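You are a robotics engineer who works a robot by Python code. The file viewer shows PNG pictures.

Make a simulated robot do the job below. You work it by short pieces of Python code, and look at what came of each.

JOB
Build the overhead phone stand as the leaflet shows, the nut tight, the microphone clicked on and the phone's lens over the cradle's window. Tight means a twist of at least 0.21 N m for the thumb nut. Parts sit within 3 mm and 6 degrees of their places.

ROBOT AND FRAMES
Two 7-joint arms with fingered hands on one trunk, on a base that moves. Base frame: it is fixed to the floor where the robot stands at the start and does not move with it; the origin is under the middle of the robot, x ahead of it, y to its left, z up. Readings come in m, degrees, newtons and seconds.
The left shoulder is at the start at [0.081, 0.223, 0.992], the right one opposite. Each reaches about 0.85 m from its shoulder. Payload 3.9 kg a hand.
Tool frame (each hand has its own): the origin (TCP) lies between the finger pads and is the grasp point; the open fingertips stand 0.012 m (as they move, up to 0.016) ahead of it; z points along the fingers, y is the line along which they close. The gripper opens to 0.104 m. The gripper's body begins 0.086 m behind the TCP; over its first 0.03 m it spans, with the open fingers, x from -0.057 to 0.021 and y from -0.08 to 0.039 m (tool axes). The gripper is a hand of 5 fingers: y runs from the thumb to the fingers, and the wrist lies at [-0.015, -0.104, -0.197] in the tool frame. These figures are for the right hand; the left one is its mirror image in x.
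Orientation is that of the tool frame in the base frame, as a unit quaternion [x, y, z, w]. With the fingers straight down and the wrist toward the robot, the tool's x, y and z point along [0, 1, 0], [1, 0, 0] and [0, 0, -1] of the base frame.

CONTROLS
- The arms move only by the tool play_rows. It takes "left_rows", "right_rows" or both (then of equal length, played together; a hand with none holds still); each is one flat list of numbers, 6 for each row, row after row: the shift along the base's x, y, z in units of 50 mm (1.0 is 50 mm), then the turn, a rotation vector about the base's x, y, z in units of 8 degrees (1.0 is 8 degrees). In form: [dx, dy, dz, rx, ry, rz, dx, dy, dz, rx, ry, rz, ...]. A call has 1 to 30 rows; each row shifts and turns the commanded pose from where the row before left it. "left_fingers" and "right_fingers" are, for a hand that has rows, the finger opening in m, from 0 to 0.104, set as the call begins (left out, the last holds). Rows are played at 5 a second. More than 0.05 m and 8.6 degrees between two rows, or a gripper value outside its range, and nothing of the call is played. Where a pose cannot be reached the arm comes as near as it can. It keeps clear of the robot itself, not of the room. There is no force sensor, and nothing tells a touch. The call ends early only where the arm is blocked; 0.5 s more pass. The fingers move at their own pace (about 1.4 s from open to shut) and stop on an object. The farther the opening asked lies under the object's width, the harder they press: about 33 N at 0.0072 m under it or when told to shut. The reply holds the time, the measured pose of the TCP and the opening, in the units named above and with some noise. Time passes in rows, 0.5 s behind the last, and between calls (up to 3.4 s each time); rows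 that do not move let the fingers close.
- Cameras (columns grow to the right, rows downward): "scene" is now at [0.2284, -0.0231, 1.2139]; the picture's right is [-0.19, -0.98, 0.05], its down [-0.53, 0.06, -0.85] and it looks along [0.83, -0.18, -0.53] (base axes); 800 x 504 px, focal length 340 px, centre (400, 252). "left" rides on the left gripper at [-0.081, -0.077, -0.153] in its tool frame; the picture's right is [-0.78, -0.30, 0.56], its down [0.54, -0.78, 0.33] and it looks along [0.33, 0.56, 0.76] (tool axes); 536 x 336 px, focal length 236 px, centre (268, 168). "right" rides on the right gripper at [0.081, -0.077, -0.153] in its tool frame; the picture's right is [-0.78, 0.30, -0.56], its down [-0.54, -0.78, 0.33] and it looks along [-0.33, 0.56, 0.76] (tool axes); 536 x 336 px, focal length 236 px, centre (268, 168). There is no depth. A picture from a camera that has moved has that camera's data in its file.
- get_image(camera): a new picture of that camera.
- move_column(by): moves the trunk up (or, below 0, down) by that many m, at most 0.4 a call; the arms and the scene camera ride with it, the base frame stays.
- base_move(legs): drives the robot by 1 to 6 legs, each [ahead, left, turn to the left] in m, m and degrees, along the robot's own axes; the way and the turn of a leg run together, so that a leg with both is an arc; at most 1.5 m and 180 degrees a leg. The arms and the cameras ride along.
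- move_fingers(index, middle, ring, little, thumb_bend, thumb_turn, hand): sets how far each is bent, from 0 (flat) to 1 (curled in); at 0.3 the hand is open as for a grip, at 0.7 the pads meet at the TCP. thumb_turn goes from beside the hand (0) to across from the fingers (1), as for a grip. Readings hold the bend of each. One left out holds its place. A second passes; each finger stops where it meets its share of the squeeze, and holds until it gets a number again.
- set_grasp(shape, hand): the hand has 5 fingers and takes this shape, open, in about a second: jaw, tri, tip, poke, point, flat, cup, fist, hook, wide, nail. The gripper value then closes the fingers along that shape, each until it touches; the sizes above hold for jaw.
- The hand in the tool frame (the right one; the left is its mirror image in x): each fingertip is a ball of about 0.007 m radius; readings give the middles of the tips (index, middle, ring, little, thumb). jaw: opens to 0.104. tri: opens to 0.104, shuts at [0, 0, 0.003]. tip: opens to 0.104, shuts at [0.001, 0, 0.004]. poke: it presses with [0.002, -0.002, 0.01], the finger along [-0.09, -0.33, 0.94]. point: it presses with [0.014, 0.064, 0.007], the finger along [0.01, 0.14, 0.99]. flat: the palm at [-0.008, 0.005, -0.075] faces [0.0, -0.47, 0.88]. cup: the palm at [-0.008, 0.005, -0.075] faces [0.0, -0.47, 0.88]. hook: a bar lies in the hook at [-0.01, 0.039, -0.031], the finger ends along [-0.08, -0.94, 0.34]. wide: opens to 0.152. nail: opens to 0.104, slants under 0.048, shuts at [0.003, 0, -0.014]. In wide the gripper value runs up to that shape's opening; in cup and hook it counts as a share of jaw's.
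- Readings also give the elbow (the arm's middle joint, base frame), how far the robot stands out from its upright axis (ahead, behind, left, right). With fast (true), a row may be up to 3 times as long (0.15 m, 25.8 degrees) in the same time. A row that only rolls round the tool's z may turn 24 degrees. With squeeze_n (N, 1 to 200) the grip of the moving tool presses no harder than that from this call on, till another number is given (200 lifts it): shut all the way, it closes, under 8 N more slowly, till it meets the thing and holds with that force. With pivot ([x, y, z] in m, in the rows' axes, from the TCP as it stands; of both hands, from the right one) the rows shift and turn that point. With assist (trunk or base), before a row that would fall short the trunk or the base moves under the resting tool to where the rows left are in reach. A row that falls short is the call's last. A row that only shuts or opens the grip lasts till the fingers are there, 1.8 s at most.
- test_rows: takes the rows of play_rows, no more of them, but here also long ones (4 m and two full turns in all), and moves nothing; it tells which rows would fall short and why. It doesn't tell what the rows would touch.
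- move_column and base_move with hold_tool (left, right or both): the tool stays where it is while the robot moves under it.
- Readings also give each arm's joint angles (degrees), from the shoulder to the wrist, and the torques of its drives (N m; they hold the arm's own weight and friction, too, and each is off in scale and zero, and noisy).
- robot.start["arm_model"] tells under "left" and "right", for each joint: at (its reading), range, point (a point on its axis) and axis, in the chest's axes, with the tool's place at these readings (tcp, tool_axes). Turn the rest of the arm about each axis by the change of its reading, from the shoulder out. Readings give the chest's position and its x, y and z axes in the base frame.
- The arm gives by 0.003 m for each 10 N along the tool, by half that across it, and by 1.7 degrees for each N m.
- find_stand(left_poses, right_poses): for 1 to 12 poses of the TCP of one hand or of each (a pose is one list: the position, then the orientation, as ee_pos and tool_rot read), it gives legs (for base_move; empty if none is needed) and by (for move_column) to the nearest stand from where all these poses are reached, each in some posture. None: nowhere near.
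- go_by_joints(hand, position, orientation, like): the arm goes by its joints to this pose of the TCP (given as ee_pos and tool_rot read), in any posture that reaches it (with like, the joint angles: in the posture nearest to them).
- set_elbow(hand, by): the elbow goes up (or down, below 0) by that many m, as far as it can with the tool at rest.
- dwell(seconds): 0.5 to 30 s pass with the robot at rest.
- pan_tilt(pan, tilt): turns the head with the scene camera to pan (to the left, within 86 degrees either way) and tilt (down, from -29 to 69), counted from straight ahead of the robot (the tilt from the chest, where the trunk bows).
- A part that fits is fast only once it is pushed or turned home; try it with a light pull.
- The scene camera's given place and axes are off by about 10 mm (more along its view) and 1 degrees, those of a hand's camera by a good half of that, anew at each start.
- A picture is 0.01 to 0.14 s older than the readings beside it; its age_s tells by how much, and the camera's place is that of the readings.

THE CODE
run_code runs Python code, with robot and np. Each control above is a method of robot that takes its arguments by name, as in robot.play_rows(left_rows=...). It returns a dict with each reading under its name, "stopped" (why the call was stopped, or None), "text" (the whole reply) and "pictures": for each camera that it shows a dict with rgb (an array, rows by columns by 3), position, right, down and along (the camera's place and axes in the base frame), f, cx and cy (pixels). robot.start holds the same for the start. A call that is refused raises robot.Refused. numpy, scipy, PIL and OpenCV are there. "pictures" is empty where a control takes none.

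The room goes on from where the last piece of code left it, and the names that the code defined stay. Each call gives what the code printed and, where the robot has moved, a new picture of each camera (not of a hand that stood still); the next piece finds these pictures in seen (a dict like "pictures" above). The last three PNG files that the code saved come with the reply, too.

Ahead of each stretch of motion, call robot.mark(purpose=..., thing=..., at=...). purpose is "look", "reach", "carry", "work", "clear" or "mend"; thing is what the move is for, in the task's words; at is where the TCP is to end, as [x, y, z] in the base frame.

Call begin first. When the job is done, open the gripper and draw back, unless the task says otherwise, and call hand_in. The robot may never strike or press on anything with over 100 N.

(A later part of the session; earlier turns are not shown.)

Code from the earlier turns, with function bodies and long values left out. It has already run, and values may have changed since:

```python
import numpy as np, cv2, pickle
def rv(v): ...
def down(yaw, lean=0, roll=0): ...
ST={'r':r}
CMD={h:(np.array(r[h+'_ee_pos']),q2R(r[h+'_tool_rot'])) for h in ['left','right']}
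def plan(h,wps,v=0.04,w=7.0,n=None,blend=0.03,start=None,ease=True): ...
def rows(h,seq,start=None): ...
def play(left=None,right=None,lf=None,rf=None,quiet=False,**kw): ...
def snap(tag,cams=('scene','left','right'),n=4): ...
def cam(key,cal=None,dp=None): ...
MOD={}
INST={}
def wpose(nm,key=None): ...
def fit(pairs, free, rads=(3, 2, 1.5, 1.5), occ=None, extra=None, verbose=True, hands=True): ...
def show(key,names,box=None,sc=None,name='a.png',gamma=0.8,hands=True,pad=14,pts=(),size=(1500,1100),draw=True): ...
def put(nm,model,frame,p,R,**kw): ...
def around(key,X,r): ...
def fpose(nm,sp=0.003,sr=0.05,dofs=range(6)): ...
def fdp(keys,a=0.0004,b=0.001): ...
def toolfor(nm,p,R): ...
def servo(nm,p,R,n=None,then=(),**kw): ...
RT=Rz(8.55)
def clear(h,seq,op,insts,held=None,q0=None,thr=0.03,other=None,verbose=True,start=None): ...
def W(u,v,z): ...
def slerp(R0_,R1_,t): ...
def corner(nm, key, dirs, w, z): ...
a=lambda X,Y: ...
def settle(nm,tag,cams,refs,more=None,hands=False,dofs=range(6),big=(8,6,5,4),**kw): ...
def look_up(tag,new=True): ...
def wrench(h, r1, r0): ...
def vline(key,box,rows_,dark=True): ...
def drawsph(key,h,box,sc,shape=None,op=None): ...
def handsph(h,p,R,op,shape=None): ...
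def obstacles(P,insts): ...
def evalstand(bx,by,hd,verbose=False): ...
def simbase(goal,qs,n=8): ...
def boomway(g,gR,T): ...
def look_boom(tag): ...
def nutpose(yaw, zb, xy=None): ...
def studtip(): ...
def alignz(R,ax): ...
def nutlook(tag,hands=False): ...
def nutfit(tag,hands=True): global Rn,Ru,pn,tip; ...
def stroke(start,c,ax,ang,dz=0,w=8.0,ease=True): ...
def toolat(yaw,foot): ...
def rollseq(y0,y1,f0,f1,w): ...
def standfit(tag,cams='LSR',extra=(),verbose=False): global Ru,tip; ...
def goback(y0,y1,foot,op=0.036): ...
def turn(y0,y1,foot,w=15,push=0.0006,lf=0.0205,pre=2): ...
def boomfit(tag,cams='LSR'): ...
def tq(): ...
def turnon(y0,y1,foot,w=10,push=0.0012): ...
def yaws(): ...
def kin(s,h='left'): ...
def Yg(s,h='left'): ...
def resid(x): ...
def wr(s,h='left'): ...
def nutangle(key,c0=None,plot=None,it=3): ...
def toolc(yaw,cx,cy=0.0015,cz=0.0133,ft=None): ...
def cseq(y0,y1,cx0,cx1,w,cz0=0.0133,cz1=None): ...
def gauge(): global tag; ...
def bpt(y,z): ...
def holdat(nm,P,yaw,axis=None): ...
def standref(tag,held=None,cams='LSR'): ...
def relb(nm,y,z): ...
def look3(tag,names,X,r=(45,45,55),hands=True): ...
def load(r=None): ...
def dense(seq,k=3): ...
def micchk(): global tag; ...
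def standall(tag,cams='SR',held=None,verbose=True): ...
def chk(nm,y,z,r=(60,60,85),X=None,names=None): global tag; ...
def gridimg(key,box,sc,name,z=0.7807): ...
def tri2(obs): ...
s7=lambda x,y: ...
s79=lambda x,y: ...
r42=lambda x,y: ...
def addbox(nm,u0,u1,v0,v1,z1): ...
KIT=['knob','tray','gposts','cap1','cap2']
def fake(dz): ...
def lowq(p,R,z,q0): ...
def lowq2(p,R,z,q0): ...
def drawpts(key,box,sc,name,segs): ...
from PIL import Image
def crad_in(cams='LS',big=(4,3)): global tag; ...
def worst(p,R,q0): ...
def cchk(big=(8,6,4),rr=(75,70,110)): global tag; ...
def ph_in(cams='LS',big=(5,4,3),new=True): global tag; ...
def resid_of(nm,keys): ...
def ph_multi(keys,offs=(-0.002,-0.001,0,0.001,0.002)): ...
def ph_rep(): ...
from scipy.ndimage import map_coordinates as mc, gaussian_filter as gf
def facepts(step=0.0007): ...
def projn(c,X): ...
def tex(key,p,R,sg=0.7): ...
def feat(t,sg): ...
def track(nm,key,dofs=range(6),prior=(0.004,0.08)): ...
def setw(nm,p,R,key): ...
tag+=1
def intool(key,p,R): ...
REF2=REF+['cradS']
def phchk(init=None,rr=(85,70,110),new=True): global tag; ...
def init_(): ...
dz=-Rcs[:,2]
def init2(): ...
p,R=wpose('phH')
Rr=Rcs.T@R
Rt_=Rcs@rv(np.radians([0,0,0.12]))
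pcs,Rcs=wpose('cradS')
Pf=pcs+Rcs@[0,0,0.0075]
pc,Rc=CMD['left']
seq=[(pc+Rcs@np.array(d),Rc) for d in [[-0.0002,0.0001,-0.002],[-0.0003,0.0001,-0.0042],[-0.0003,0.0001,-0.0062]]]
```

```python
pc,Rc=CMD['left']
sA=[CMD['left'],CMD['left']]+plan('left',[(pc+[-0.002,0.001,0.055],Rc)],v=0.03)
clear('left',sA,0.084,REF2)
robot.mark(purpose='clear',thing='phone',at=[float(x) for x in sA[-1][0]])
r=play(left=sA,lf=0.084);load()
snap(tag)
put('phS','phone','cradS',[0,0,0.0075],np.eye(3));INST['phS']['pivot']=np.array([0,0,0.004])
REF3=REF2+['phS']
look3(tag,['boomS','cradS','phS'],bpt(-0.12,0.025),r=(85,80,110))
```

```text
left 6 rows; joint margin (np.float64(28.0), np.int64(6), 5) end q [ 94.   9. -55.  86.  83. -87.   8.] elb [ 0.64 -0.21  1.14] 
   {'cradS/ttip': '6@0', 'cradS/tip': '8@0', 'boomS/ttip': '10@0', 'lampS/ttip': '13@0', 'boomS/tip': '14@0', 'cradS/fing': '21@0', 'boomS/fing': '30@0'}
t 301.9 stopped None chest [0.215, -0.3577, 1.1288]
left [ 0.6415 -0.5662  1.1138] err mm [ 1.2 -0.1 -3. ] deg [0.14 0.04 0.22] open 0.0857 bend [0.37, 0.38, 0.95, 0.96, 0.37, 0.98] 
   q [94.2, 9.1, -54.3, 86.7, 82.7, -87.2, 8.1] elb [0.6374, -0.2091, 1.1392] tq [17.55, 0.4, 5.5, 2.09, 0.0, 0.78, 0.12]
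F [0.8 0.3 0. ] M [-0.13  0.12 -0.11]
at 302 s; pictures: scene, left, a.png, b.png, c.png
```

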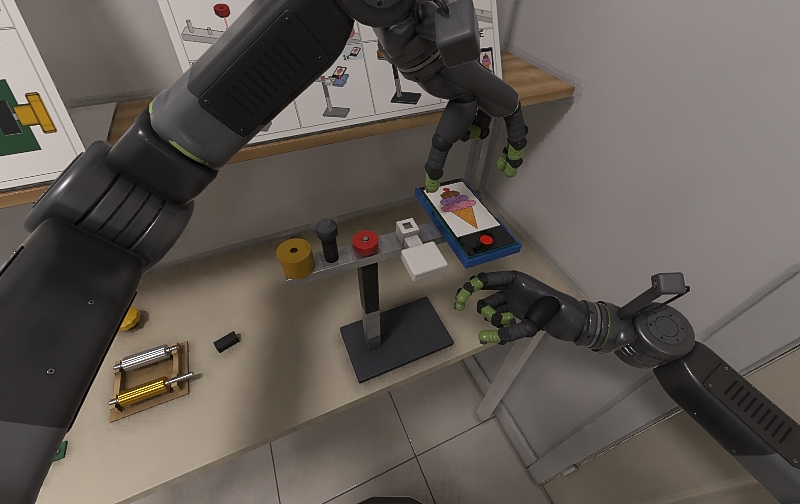

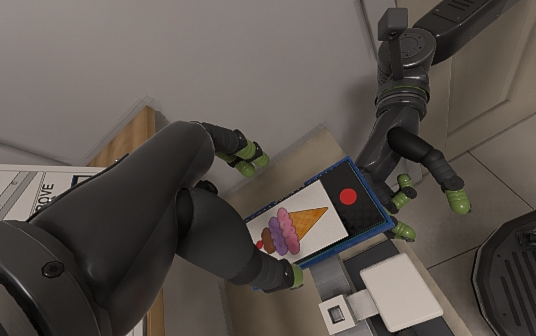

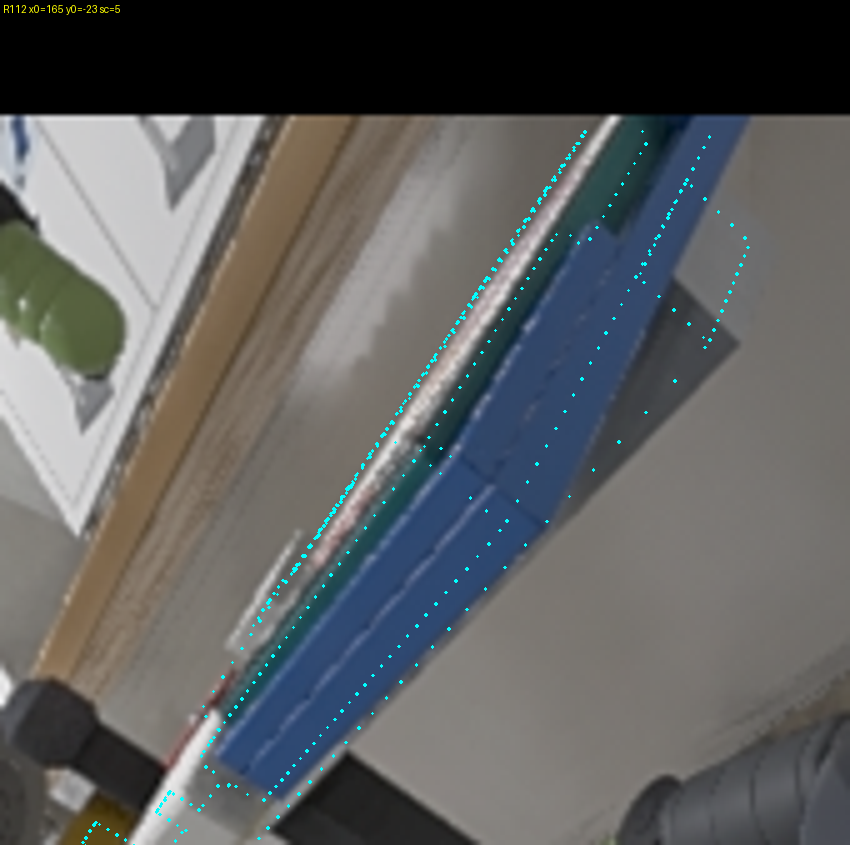

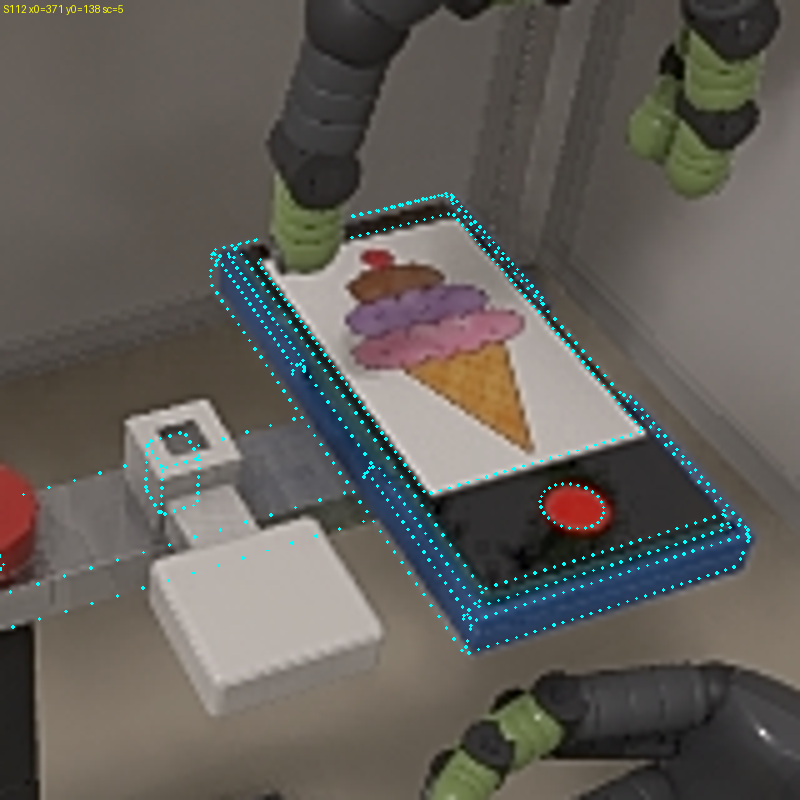

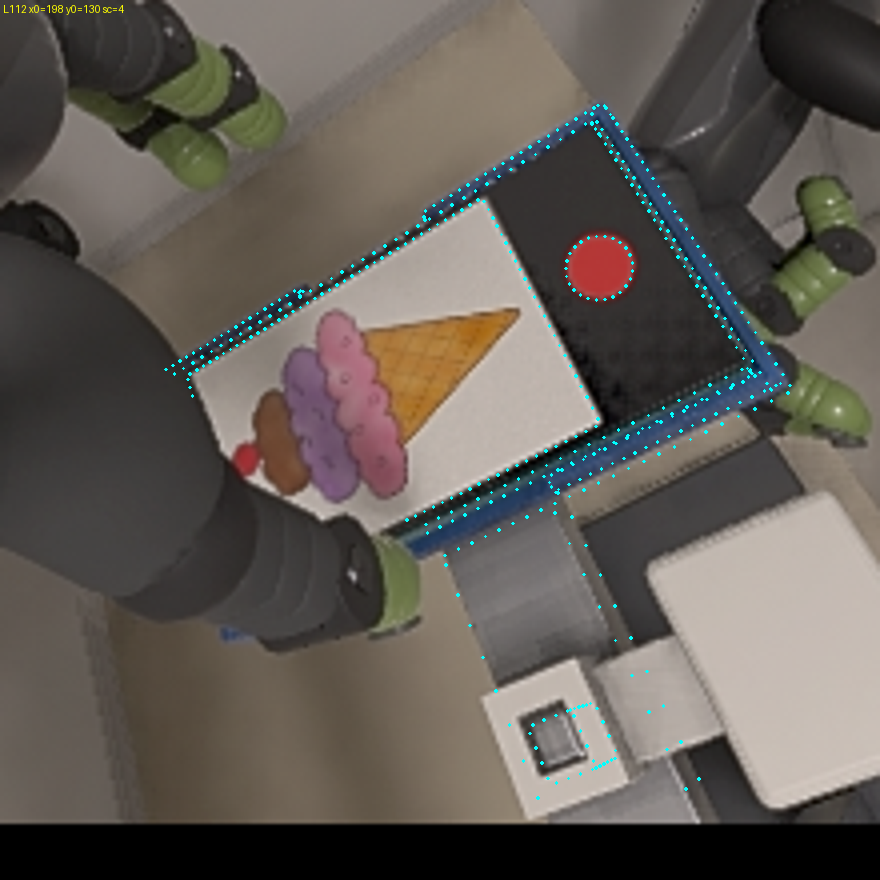

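```python
keys=[c+str(tag) for c in 'LSR']
print({k:(INST[k]['frame'],INST[k].get('pivot')) for k in REF3})
o=INST['upS'];pv=o.get('pivot',np.zeros(3));R_new=rv(np.radians([1.4,0,0]))@o['R'];o['p']=o['p']+o['R']@pv-R_new@pv;o['R']=R_new
f=fpose('upS',0.001,0.02);f.update(fpose('lpS',0.0005,0.01,dofs=[3,4,5]));f.update(fpose('boomS',0.0003,0.004));f.update(fdp(keys,0.001,0.002))
for rads in [(5,4,3),(4,3,2),(3,2,1.5),(1.5,1.5)]:fit([(n,k) for k in keys for n in REF3],f,rads=rads,occ=REF3,verbose=False)
f.update(fpose('base',0.001,0.005,dofs=[0,1,5]));f.update(fpose('phS',0.001,0.01));f.update(fpose('cradS',0.0007,0.01));f.update(fpose('lampS',0.001,0.02))
for n in ['wtS','micS','nutS']:f.update(fpose(n,0.001,0.02,dofs=range(5)))
for rads in [(2,1.5),(1.5,1.2,1.2)]:out=fit([(n,k) for k in keys for n in REF3],f,rads=rads,occ=REF3,verbose=rads[0]<2)
def relp(a,b):
    pa,Ra=wpose(a);pb,Rb=wpose(b);Rr=Rb.T@Ra;print(a,'in',b,(Rb.T@(pa-pb)*1e3).round(1),'tilt',np.degrees(Rr[:2,2]).round(1),'yaw',np.degrees(np.arctan2(Rr[1,0],Rr[0,0])).round(1))
for a_,b_ in [('lpS','base'),('upS','lpS'),('boomS','upS'),('nutS','boomS'),('wtS','boomS'),('micS','boomS'),('lampS','boomS'),('cradS','boomS'),('phS','cradS'),('boomS','base')]:relp(a_,b_)
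print(wpose('base'))
for m in ['base','lp','up','mic']:print(m,{k:round(float(v),1) for k,v in MOD[m]['sp'].items()})
show('S%d'%tag,REF3,box=(265,165,535,395),name='a.png');show('R%d'%tag,REF3,name='b.png');show('L%d'%tag,REF3,box=(230,140,460,336),name='c.png')
tag+=1
```

```text
{'base': ('table', None), 'lpS': ('base', None), 'upS': ('lpS', None), 'boomS': ('upS', array([0.   , 0.   , 0.005])), 'nutS': ('upS', array([0.   , 0.   , 0.008])), 'wtS': ('boomS', array([0.   , 0.   , 0.014])), 'micS': ('boomS', array([0.  , 0.  , 0.02])), 'lampS': ('boomS', array([0.   , 0.   , 0.008])), 'cradS': ('boomS', array([0., 0., 0.])), 'phS': ('cradS', array([0.   , 0.   , 0.004]))}
base@L112:38/0.06 lpS@L112:9/0.14 boomS@L112:14/0.09 lampS@L112:127/0.23 cradS@L112:144/0.17 phS@L112:198/0.20 base@S112:150/0.10 lpS@S112:43/0.23 upS@S112:66/0.20 boomS@S112:32/0.17 nutS@S112:56/0.12 wtS@S112:80/0.13 micS@S112:55/0.20 lampS@S112:129/0.20 cradS@S112:157/0.17 phS@S112:199/0.24 lpS@R112:8/0.08 upS@R112:58/0.15 boomS@R112:47/0.15 nutS@R112:20/0.52 wtS@R112:23/0.16 micS@R112:38/0.19 lampS@R112:74/0.19 cradS@R112:110/0.15 phS@R112:177/0.14
lpS in base [-0.  -0.  13.9] tilt [ 0.3 -0.6] yaw -0.5
upS in lpS [  0.    0.3 112.9] tilt [-0.3  0.5] yaw 0.5
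boomS in upS [  0.   -0.6 116.3] tilt [-0.9  0. ] yaw -1.3
nutS in boomS [ 1.5 -0.2 12.8] tilt [-1.   0.9] yaw 1.3
wtS in boomS [ 0.8 82.9 13.6] tilt [0.1 0. ] yaw 0.0
micS in boomS [-0.5 43.6 14.3] tilt [ 1.4 -0.3] yaw -37.0
lampS in boomS [ -0.2 -54.9  15.3] tilt [-0.3  0.6] yaw -0.7
cradS in boomS [   0.5 -137.4   13.7] tilt [ 0.9 -0.2] yaw -0.3
phS in cradS [-0.3  1.6  8.4] tilt [-0.1 -0.3] yaw 0.1
boomS in base [  0.5  -1.5 243.1] tilt [-0.9 -0.1] yaw -1.4
(array([ 0.6263, -0.432 ,  0.7807]), array([[ 0.9892, -0.1464,  0.    ],
       [ 0.1464,  0.9892,  0.    ],
       [ 0.    ,  0.    ,  1.    ]]))
base {'W': 109.6, 'L': 179.9, 'H': 11.9, 'cx': 0.6, 'cy': -45.4, 's': 13.9, 'sh': 40.5}
lp {'w': 22.2, 'L': 114.7, 's': 14.8, 'sh': 39.8}
up {'w': 21.8, 'L': 115.0, 's': 14.1, 'sh': 12.8, 'd': 7.1, 'dh': 18.5}
mic {'d': 16.0, 'z1': 39.0, 'z2': 52.1, 'z3': 57.7, 'D': 22.5, 'dt': 12.1}
at 302 s; pictures: a.png, b.png, c.png
```

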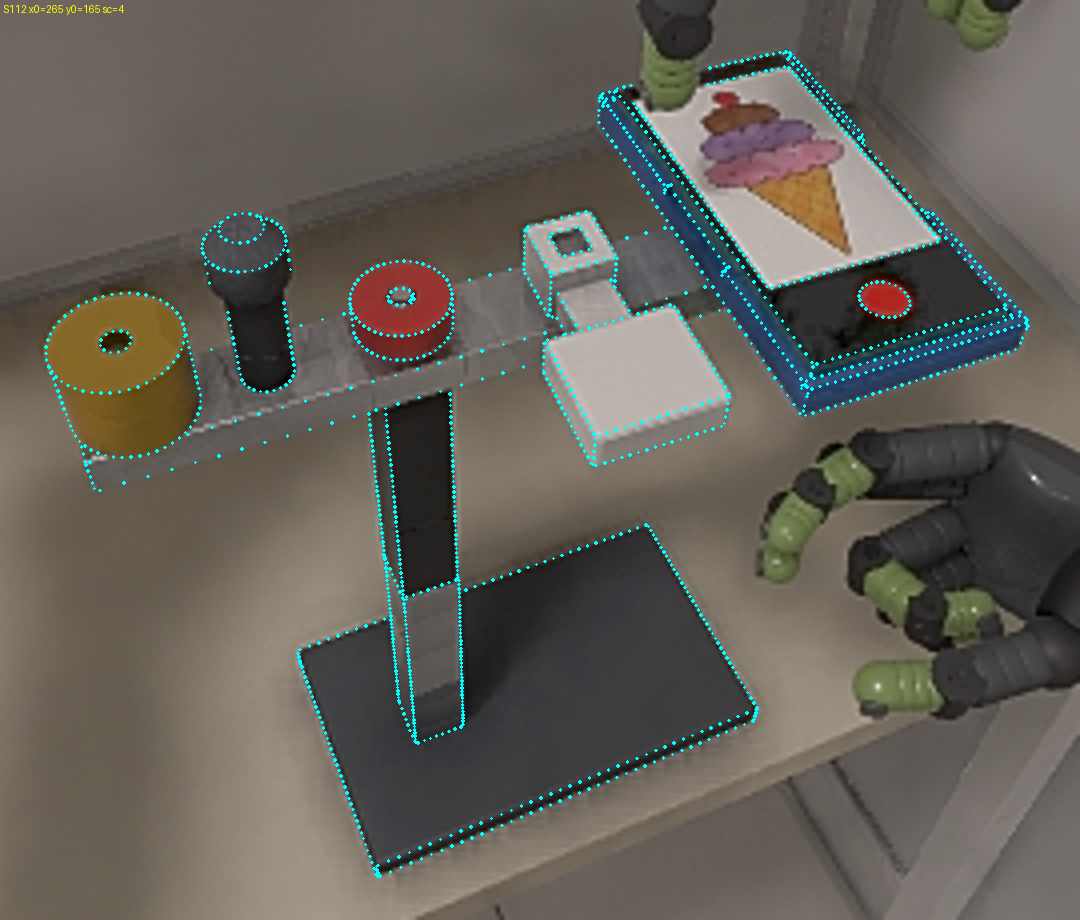

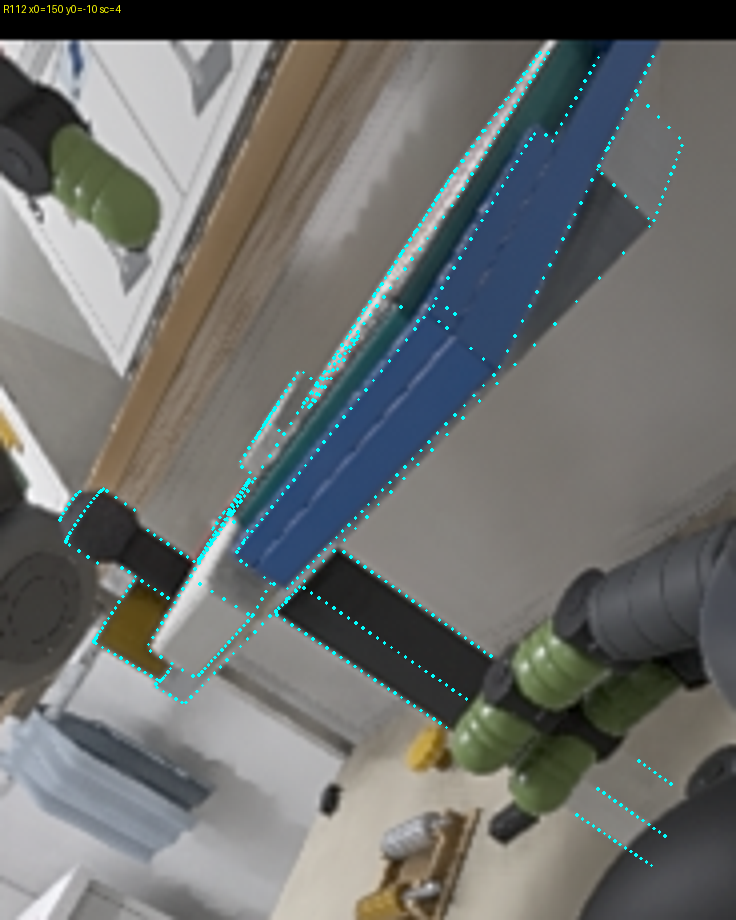

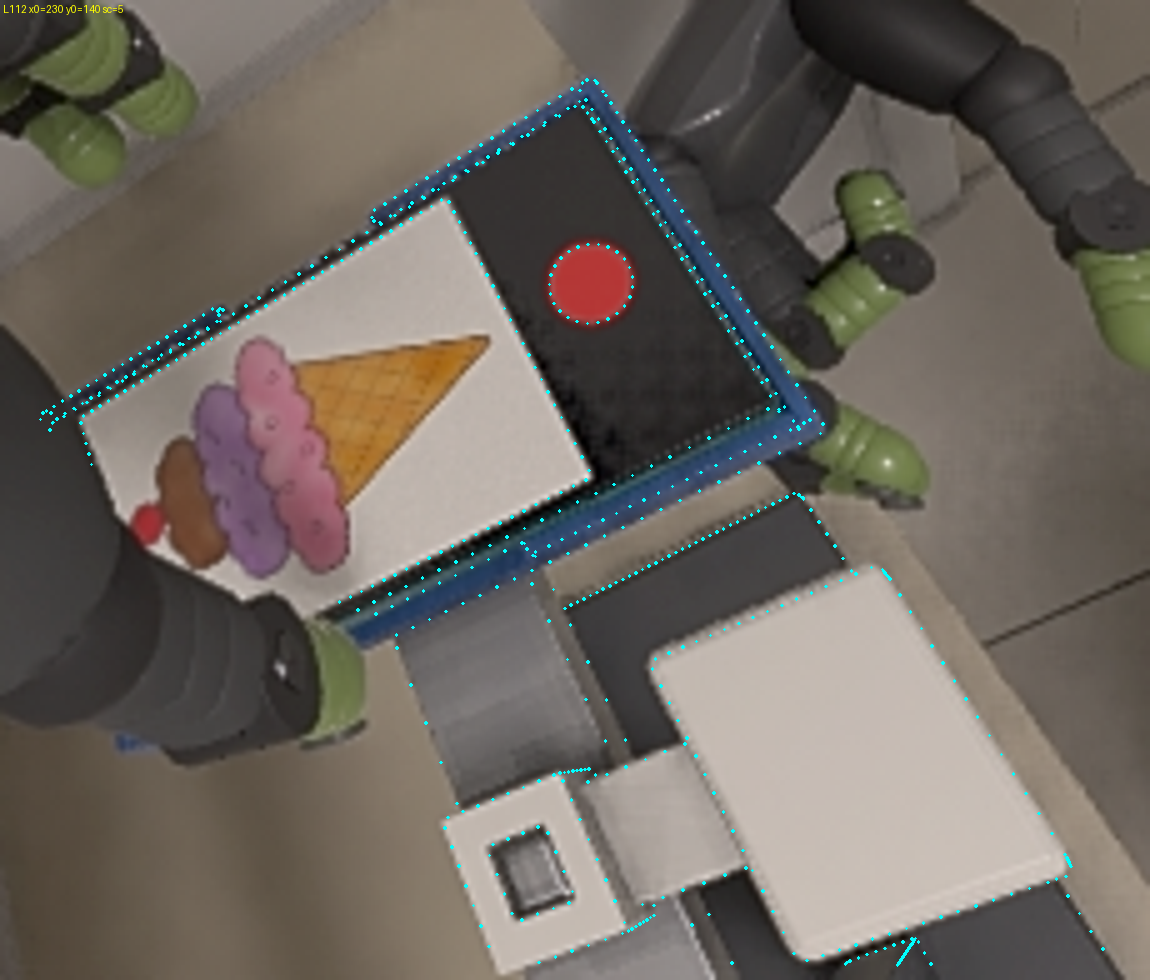

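```python
ONT=REF3+KIT
pcL,RcL=CMD['left'];pcR,RcR=CMD['right']
print(pcR@RT,RcR.round(2),cam('R112')['position']@RT)
wl=[(W(0.548,-0.60,1.14),RcL),(W(0.55,-0.42,1.145),down(-76,0,0)),(W(0.575,-0.22,1.12),down(-70,0,0))]
sl=plan('left',wl,v=0.04,blend=0.03)
win=wpose('cradS')[0]+wpose('cradS')[1]@[0.051,0.0174,0]
cR=cam('R112');tcr=RcR.T@(cR['position']-pcR);Rcr_=RcR.T@cR['R']
for tgt,rot in [(W(0.37,-0.60,0.85),[0,0,0]),(W(0.37,-0.60,0.86),[0,-12,0]),(W(0.38,-0.60,0.87),[0,-20,-5]),(W(0.39,-0.61,0.87),[0,-20,-12])]:
    Rn=rv(RT@np.radians(rot))@RcR
    sr=plan('right',[(tgt,Rn)],n=len(sl))
    cp=tgt+Rn@tcr;d=(Rn@Rcr_).T@(win-cp);print('cam',(cp@RT).round(3),'px',(268+236*d[0]/d[2]).round(),(168+236*d[1]/d[2]).round(),'elev',np.degrees(np.arcsin((win-cp)[2]/np.linalg.norm(win-cp))).round(1),'dist',np.linalg.norm(d).round(2))
    clear('right',sr,0.06,ONT,thr=0.08)
    print(robot.test_rows(right_rows=rows('right',sr))['text'].split('\n')[0])
clear('left',sl,0.085,ONT,thr=0.04);print(len(sl));print(robot.test_rows(left_rows=rows('left',sl))['text'].split('\n')[0])
print(ST['r']['right_elbow'],np.array(ST['r']['right_elbow'])@RT,ST['r']['right_joint angles'])
```

```text
[ 0.4452 -0.6208  0.9777] [[ 0.    0.99 -0.15]
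 [-0.    0.15  0.99]
 [ 1.   -0.    0.  ]] [ 0.3644 -0.7793  1.0587]
cam [ 0.289 -0.758  0.931] px 212.0 -109.0 elev 17.6 dist 0.35
right 13 rows; joint margin (np.float64(26.0), np.int64(4), 0) end q [-10.  48. -17. 112. 137. -50. -13.] elb [ 0.09 -0.8   0.9 ] 
   {'rwall/upper': '24@0', 'rwall/fore': '36@0', 'cradS/fing': '42@0', 'cradS/palm': '44@0', 'cradS/tip': '49@0', 'boomS/fing': '50@0', 'phS/fing': '50@0', 'lampS/tip': '53@0', 'phS/palm': '54@0', 'phS/tip': '57@0', 'boomS/tip': '58@0', 'lampS/fing': '58@0', 'rwall/wrist': '68@0', 'boomS/palm': '68@0', 'table/palm': '73@10', 'table/fing': '73@9', 'cradS/thumb': '75@0'}
every row is in reach
cam [ 0.274 -0.758  0.922] px 272.0 -61.0 elev 18.2 dist 0.37
right 13 rows; joint margin (np.float64(25.0), np.int64(5), 10) end q [-10.  42. -14. 110. 139. -57. -24.] elb [ 0.09 -0.78  0.88] 
   {'rwall/upper': '25@0', 'rwall/fore': '37@0', 'cradS/fing': '41@0', 'cradS/palm': '43@0', 'cradS/tip': '48@0', 'boomS/fing': '49@0', 'phS/fing': '49@0', 'lampS/tip': '52@0', 'phS/palm': '54@0', 'phS/tip': '56@0', 'boomS/tip': '57@0', 'lampS/fing': '58@0', 'boomS/palm': '68@0', 'rwall/wrist': '68@0', 'table/fing': '74@11', 'table/palm': '74@11', 'cradS/thumb': '75@0'}
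every row is in reach
cam [ 0.263 -0.75   0.916] px 291.0 -14.0 elev 18.8 dist 0.38
right 13 rows; joint margin (np.float64(25.0), np.int64(5), 12) end q [-12.  36. -10. 109. 139. -57. -31.] elb [ 0.09 -0.75  0.86] 
   {'rwall/upper': '25@0', 'rwall/fore': '37@0', 'cradS/fing': '41@0', 'cradS/palm': '43@0', 'cradS/tip': '47@0', 'boomS/fing': '49@0', 'phS/fing': '49@0', 'lampS/tip': '52@0', 'phS/palm': '53@0', 'phS/tip': '55@0', 'boomS/tip': '56@0', 'lampS/fing': '57@0', 'boomS/palm': '67@0', 'rwall/wrist': '68@0', 'table/fing': '73@12', 'cradS/thumb': '75@0', 'table/palm': '76@12'}
every row is in reach
cam [ 0.256 -0.746  0.913] px 270.0 13.0 elev 19.0 dist 0.38
right 13 rows; joint margin (np.float64(25.0), np.int64(5), 12) end q [-15.  33.  -7. 110. 139. -53. -32.] elb [ 0.07 -0.73  0.86] 
   {'rwall/upper': '25@0', 'rwall/fore': '37@0', 'cradS/fing': '41@0', 'cradS/palm': '43@0', 'cradS/tip': '47@0', 'boomS/fing': '48@0', 'phS/fing': '49@0', 'lampS/tip': '52@0', 'phS/palm': '53@0', 'phS/tip': '55@0', 'boomS/tip': '56@0', 'lampS/fing': '58@0', 'boomS/palm': '68@0', 'rwall/wrist': '68@0', 'table/fing': '69@12', 'cradS/thumb': '75@0', 'table/palm': '75@12', 'base/fing': '79@12'}
every row is in reach
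left 13 rows; joint margin (np.float64(15.0), np.int64(6), 8) end q [ 60.  87. -13. 120. 122. -91. -12.] elb [0.43 0.16 1.13] 
   {'shelf/upper': '18@3', 'leaf/upper': '22@3', 'shelf/fore': '30@3', 'micS/ttip': '33@3', 'leaf/fore': '34@3', 'micS/tip': '38@6'}
13
every row is in reach
[0.1691, -0.8458, 0.9317] [ 0.0415 -0.8615  0.9317] [13.6, 54.1, -22.0, 118.1, 135.3, -42.4, 11.5]
at 302 s; pictures: scene
```

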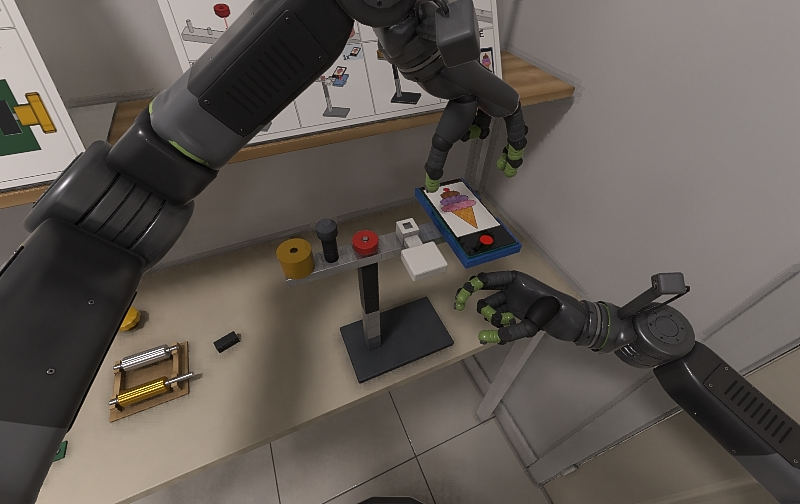

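```python
tgt=W(0.39,-0.605,0.86);Rn=rv(RT@np.radians([0,-27,-18]))@RcR
sr=plan('right',[(tgt,Rn)],n=len(sl))
cp=tgt+Rn@tcr;d=(Rn@Rcr_).T@(win-cp);print('px',(268+236*d[0]/d[2]).round(),(168+236*d[1]/d[2]).round(),'elev',np.degrees(np.arcsin((win-cp)[2]/np.linalg.norm(win-cp))).round(1))
clear('right',sr,0.08,ONT,thr=0.07)
t_=robot.test_rows(left_rows=rows('left',sl),right_rows=rows('right',sr))['text'];print(t_.split('\n')[0])
if 'every row is in reach' in t_ and 'short' not in t_:
    robot.mark(purpose='clear',thing='phone stand',at=[float(x) for x in sl[-1][0]])
    r=play(left=sl,right=sr,lf=0.1,rf=0.08)
    snap(tag,n=8)
    k='R%d'%tag
    show(k,['cradS'],box=around(k,win,22),name='a.png',size=(1100,1100),gamma=0.6,draw=False)
    show(k,['cradS','boomS'],box=around(k,win,60),name='b.png',size=(1100,1100),gamma=0.7,pts=[win])
    show('S%d'%tag,REF3,box=(130,0,590,400),name='c.png',draw=False,gamma=0.9)
```

```text
px 276.0 35.0 elev 22.2
right 13 rows; joint margin (np.float64(24.0), np.int64(5), 12) end q [-18.  25.  -5. 108. 140. -56. -42.] elb [ 0.06 -0.69  0.84] 
   {'rwall/upper': '26@0', 'rwall/fore': '38@0', 'cradS/fing': '41@0', 'cradS/palm': '43@0', 'boomS/fing': '46@0', 'cradS/tip': '47@0', 'phS/fing': '49@0', 'boomS/tip': '51@0', 'lampS/tip': '52@0', 'phS/palm': '54@0', 'phS/tip': '56@0', 'lampS/fing': '58@0', 'table/fing': '65@12', 'boomS/palm': '68@0', 'rwall/wrist': '69@0'}
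every row is in reach
t 305.9 stopped None chest [0.2131, -0.3546, 1.1302]
left [ 0.602  -0.1323  1.1175] err mm [ 0.7 -0.2 -2.5] deg [ 0.34  0.06 -0.08] open 0.097 bend [0.32, 0.32, 0.95, 0.96, 0.34, 0.98] 
   q [61.8, 86.8, -15.4, 120.1, 121.2, -90.7, -11.7] elb [0.4298, 0.1544, 1.1322] tq [6.52, 6.83, 4.65, -0.47, 0.14, 0.7, 0.14]
right [ 0.4766 -0.5401  0.8578] err mm [ 1.   0.2 -2.2] deg [-0.04 -0.02  0.05] open 0.0815 bend [0.39, 0.39, 0.95, 0.96, 0.38, 0.99] 
   q [-17.4, 24.6, -4.2, 107.5, 139.6, -57.1, -42.1] elb [0.0663, -0.6901, 0.8432] tq [1.7, 4.75, 2.19, 6.66, 0.76, -0.49, -0.17]
at 306 s; pictures: scene, right, left, a.png, b.png, c.png
```

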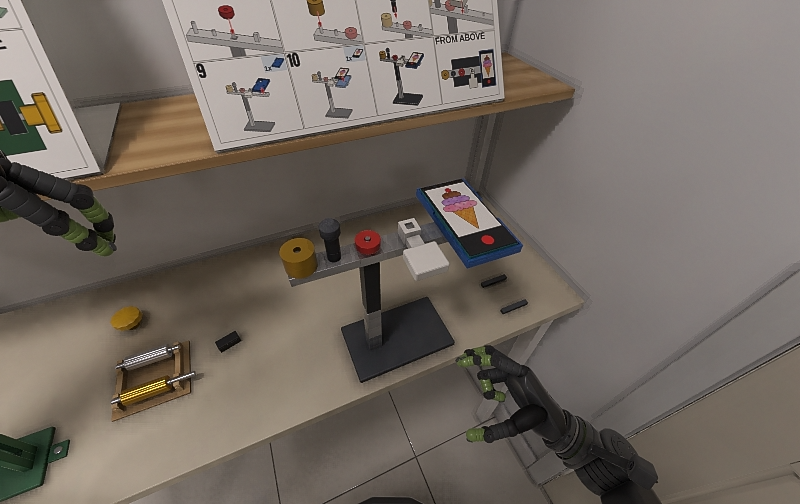

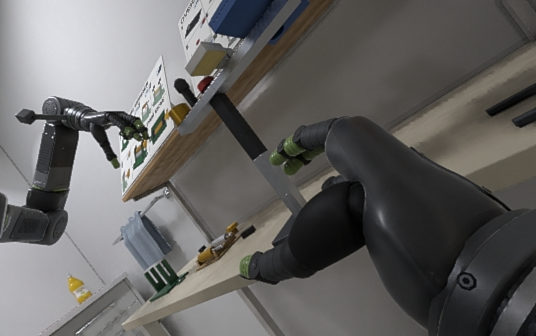

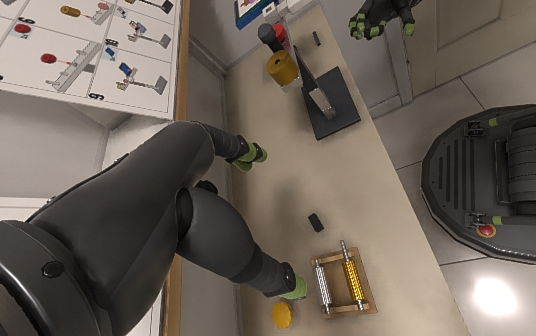

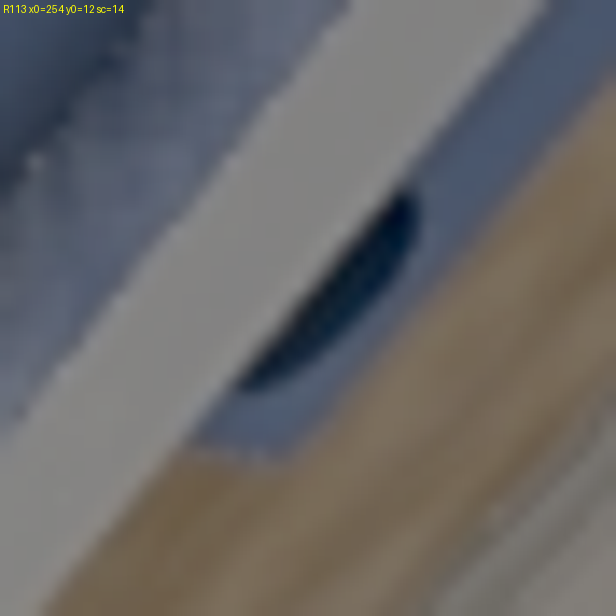

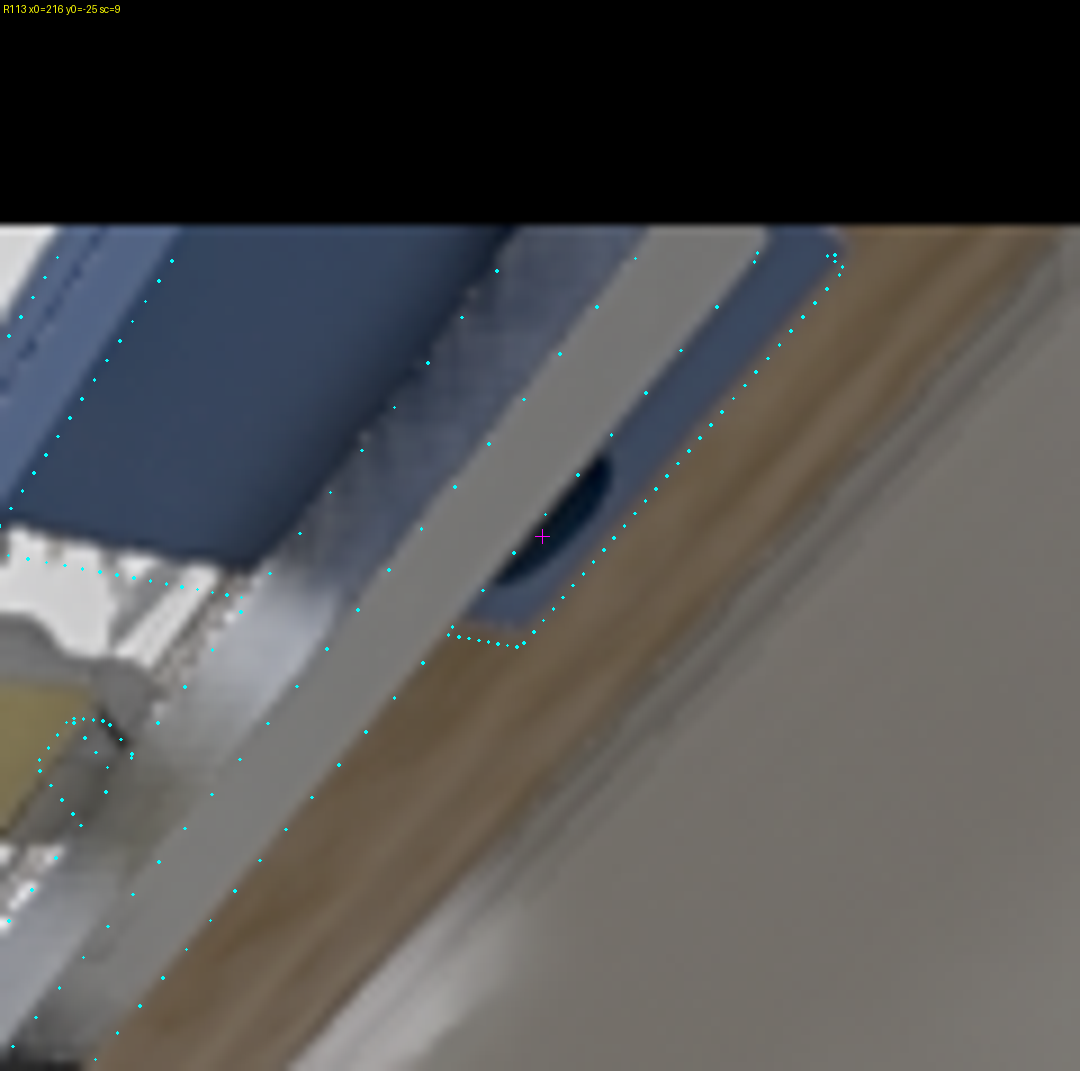

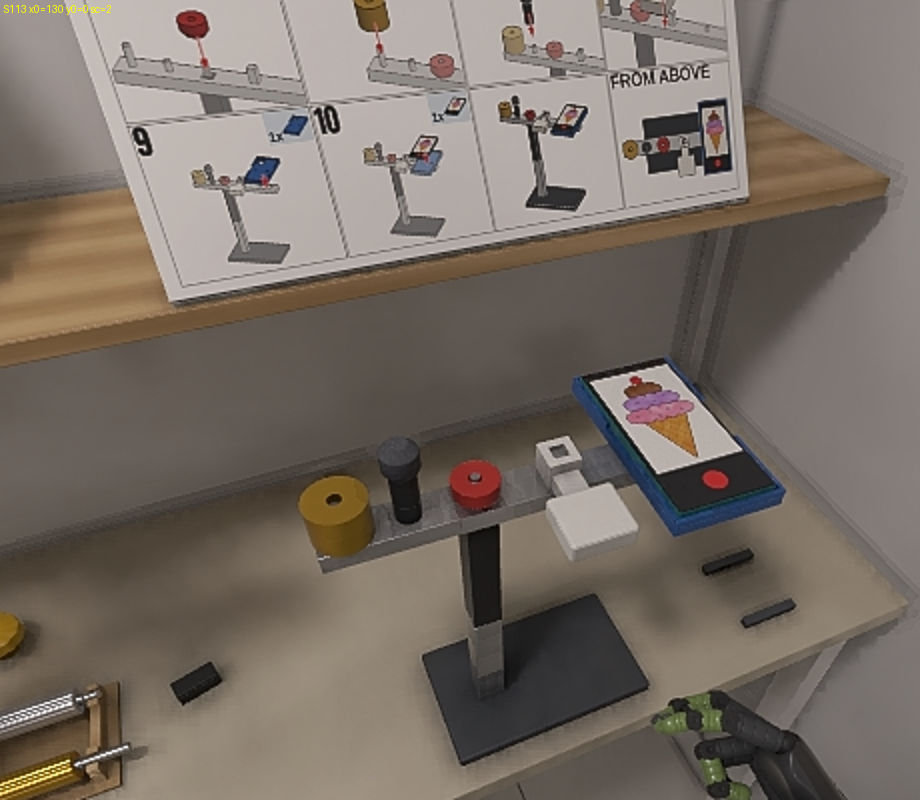

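```python
keys=[c+str(tag) for c in 'LSR']
f=fdp(keys,0.002,0.004)
for rads in [(5,4,3),(3,2,1.5)]:fit([(n,k) for k in keys for n in REF3],f,rads=rads,occ=REF3,verbose=False)
f=fpose('upS',0.001,0.01);f.update(fpose('lpS',0.0005,0.008,dofs=[3,4,5]));f.update(fpose('boomS',0.0003,0.004));f.update(fdp(keys,0.001,0.002))
f.update(fpose('base',0.001,0.005,dofs=[0,1,5]));f.update(fpose('phS',0.001,0.01));f.update(fpose('cradS',0.0007,0.01));f.update(fpose('lampS',0.001,0.02))
for n in ['wtS','micS','nutS']:f.update(fpose(n,0.001,0.02,dofs=range(5)))
for rads in [(2,1.5),(1.5,1.2,1.2)]:out=fit([(n,k) for k in keys for n in REF3],f,rads=rads,occ=REF3,verbose=False)
for a_,b_ in [('lpS','base'),('upS','lpS'),('boomS','upS'),('nutS','boomS'),('wtS','boomS'),('micS','boomS'),('lampS','boomS'),('cradS','boomS'),('phS','cradS'),('boomS','base')]:relp(a_,b_)
print(wpose('base')[0])
# top views of the table, early and now
def topview(key):
    us=np.arange(0.92,0.46,-0.001);vs=np.arange(0.2,-0.95,-0.001);Vg,Ug=np.meshgrid(vs,us)
    P=np.c_[Ug.ravel(),Vg.ravel(),np.full(Ug.size,0.786)]@RT.T;c=cam(key);uv=projn(c,P);im=c['rgb'].astype(float)
    return np.stack([mc(im[...,i],[uv[:,1],uv[:,0]],order=1) for i in range(3)],1).reshape(*Ug.shape,3).astype(np.uint8)
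Image.fromarray(np.vstack([topview(k) for k in ['S0','S3','S%d'%tag]])).save('a.png')
show('S%d'%tag,REF3,box=(330,270,470,390),name='b.png',draw=False,gamma=0.6,size=(1100,1000))
show('R%d'%tag,REF3,box=(160,10,330,240),name='c.png',draw=False,gamma=0.7,size=(1100,1200))
```

```text
lpS in base [-0.  -0.  13.9] tilt [ 0.3 -0.3] yaw -0.5
upS in lpS [ -0.2   0.2 113.8] tilt [-0.3  0.4] yaw 0.6
boomS in upS [ -0.   -0.3 115.9] tilt [-0.7 -0.2] yaw -1.4
nutS in boomS [ 0.5 -0.  13.9] tilt [-1.   0.5] yaw 1.4
wtS in boomS [ 0.7 82.9 13.5] tilt [ 0.1 -0.1] yaw 0.0
micS in boomS [-0.  43.3 14.1] tilt [0.8 0. ] yaw -37.0
lampS in boomS [  0.3 -55.4  14.7] tilt [-1.6  1.4] yaw -0.1
cradS in boomS [  -0.1 -137.9   14.3] tilt [0.8 0.2] yaw -0.6
phS in cradS [0.1 1.4 7.9] tilt [-0.2 -0.2] yaw 0.2
boomS in base [  0.3  -0.7 243.6] tilt [-0.7 -0.1] yaw -1.3
[ 0.6267 -0.4328  0.7807]
at 306 s; pictures: a.png, b.png, c.png
```

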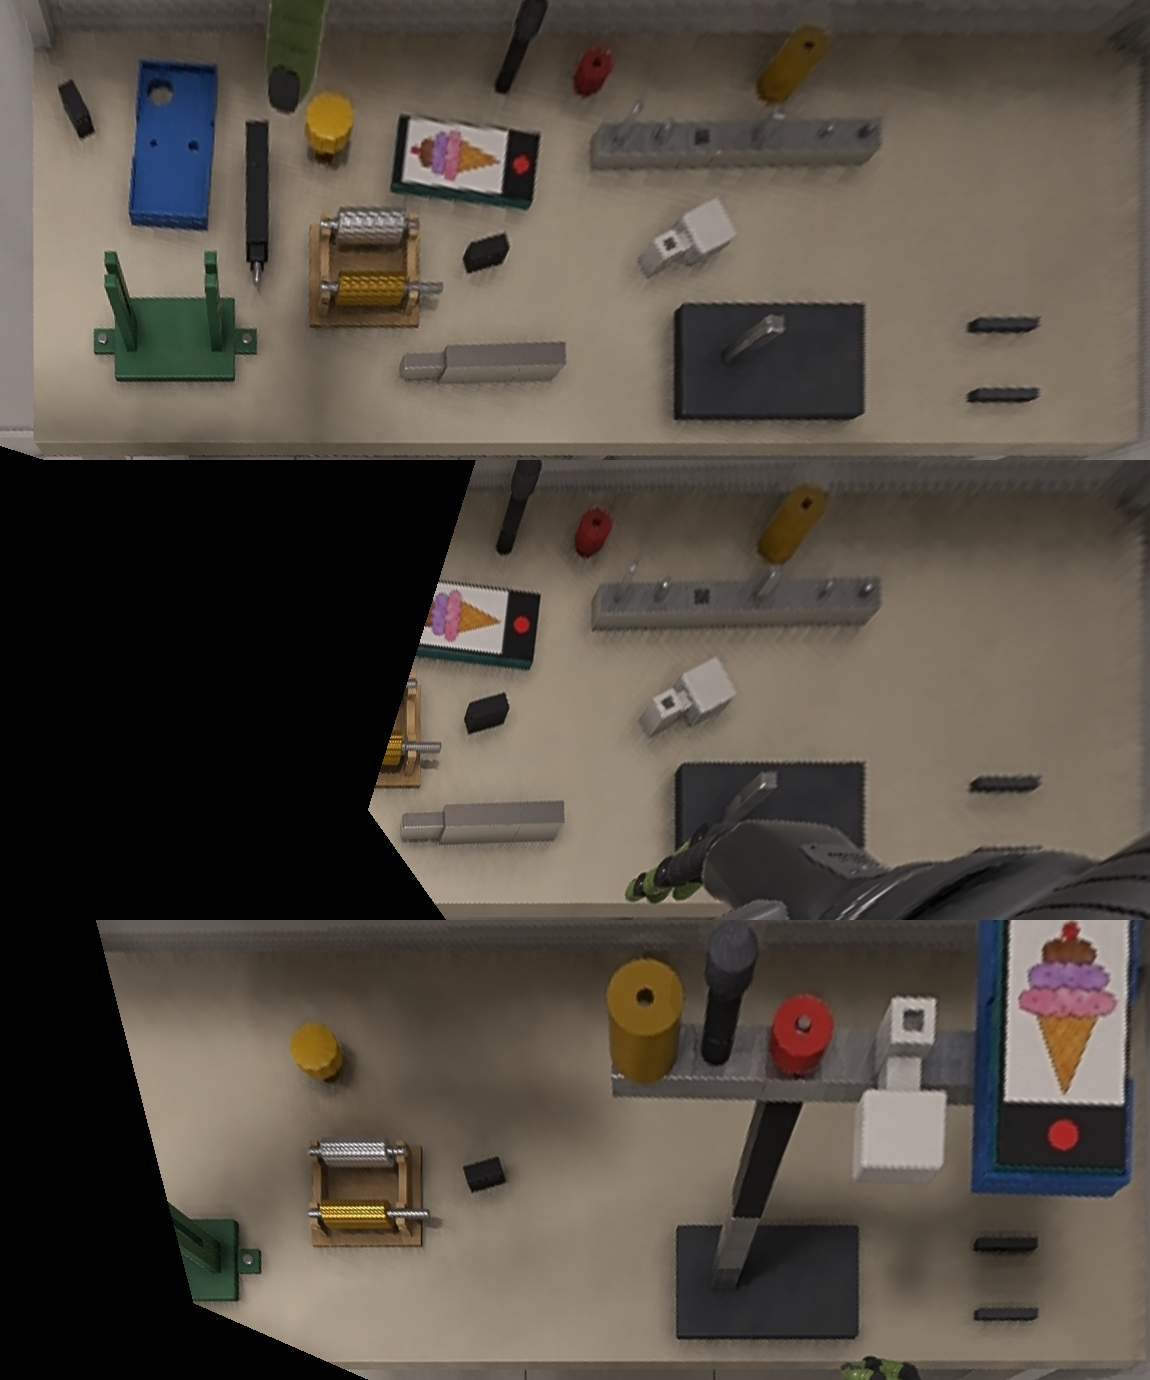

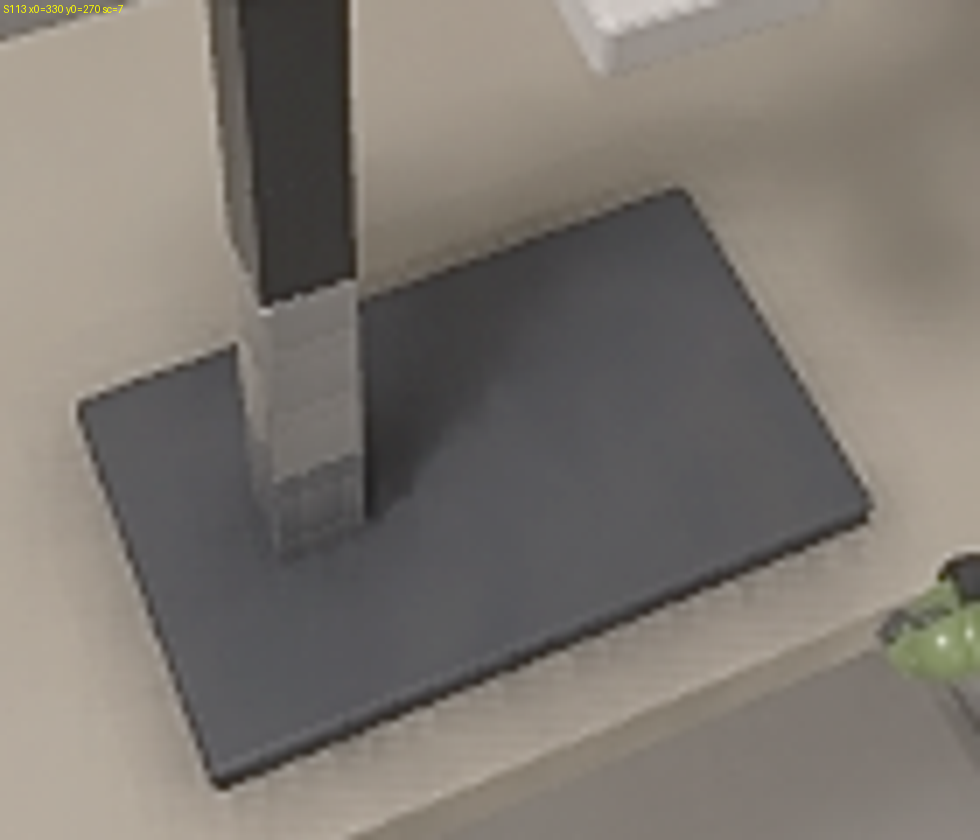

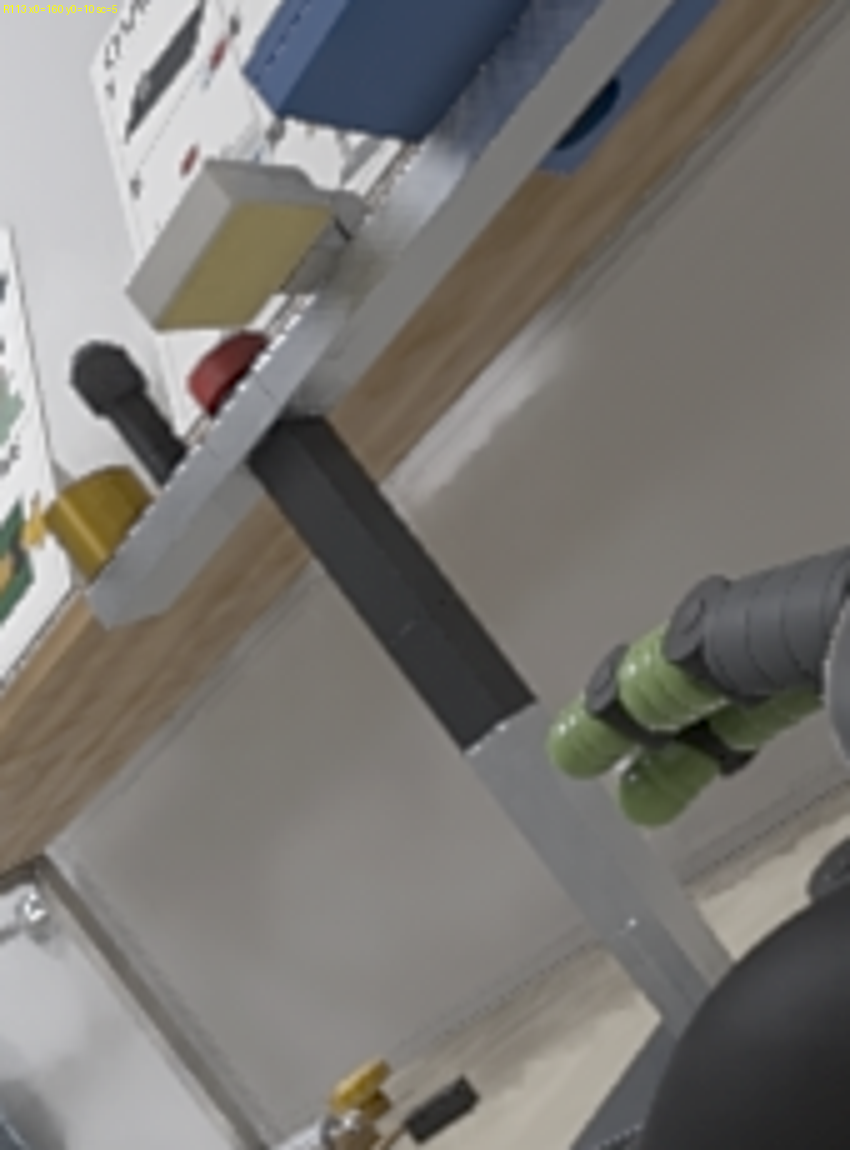

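Request:
hand_in()

```text
Handed in.
```

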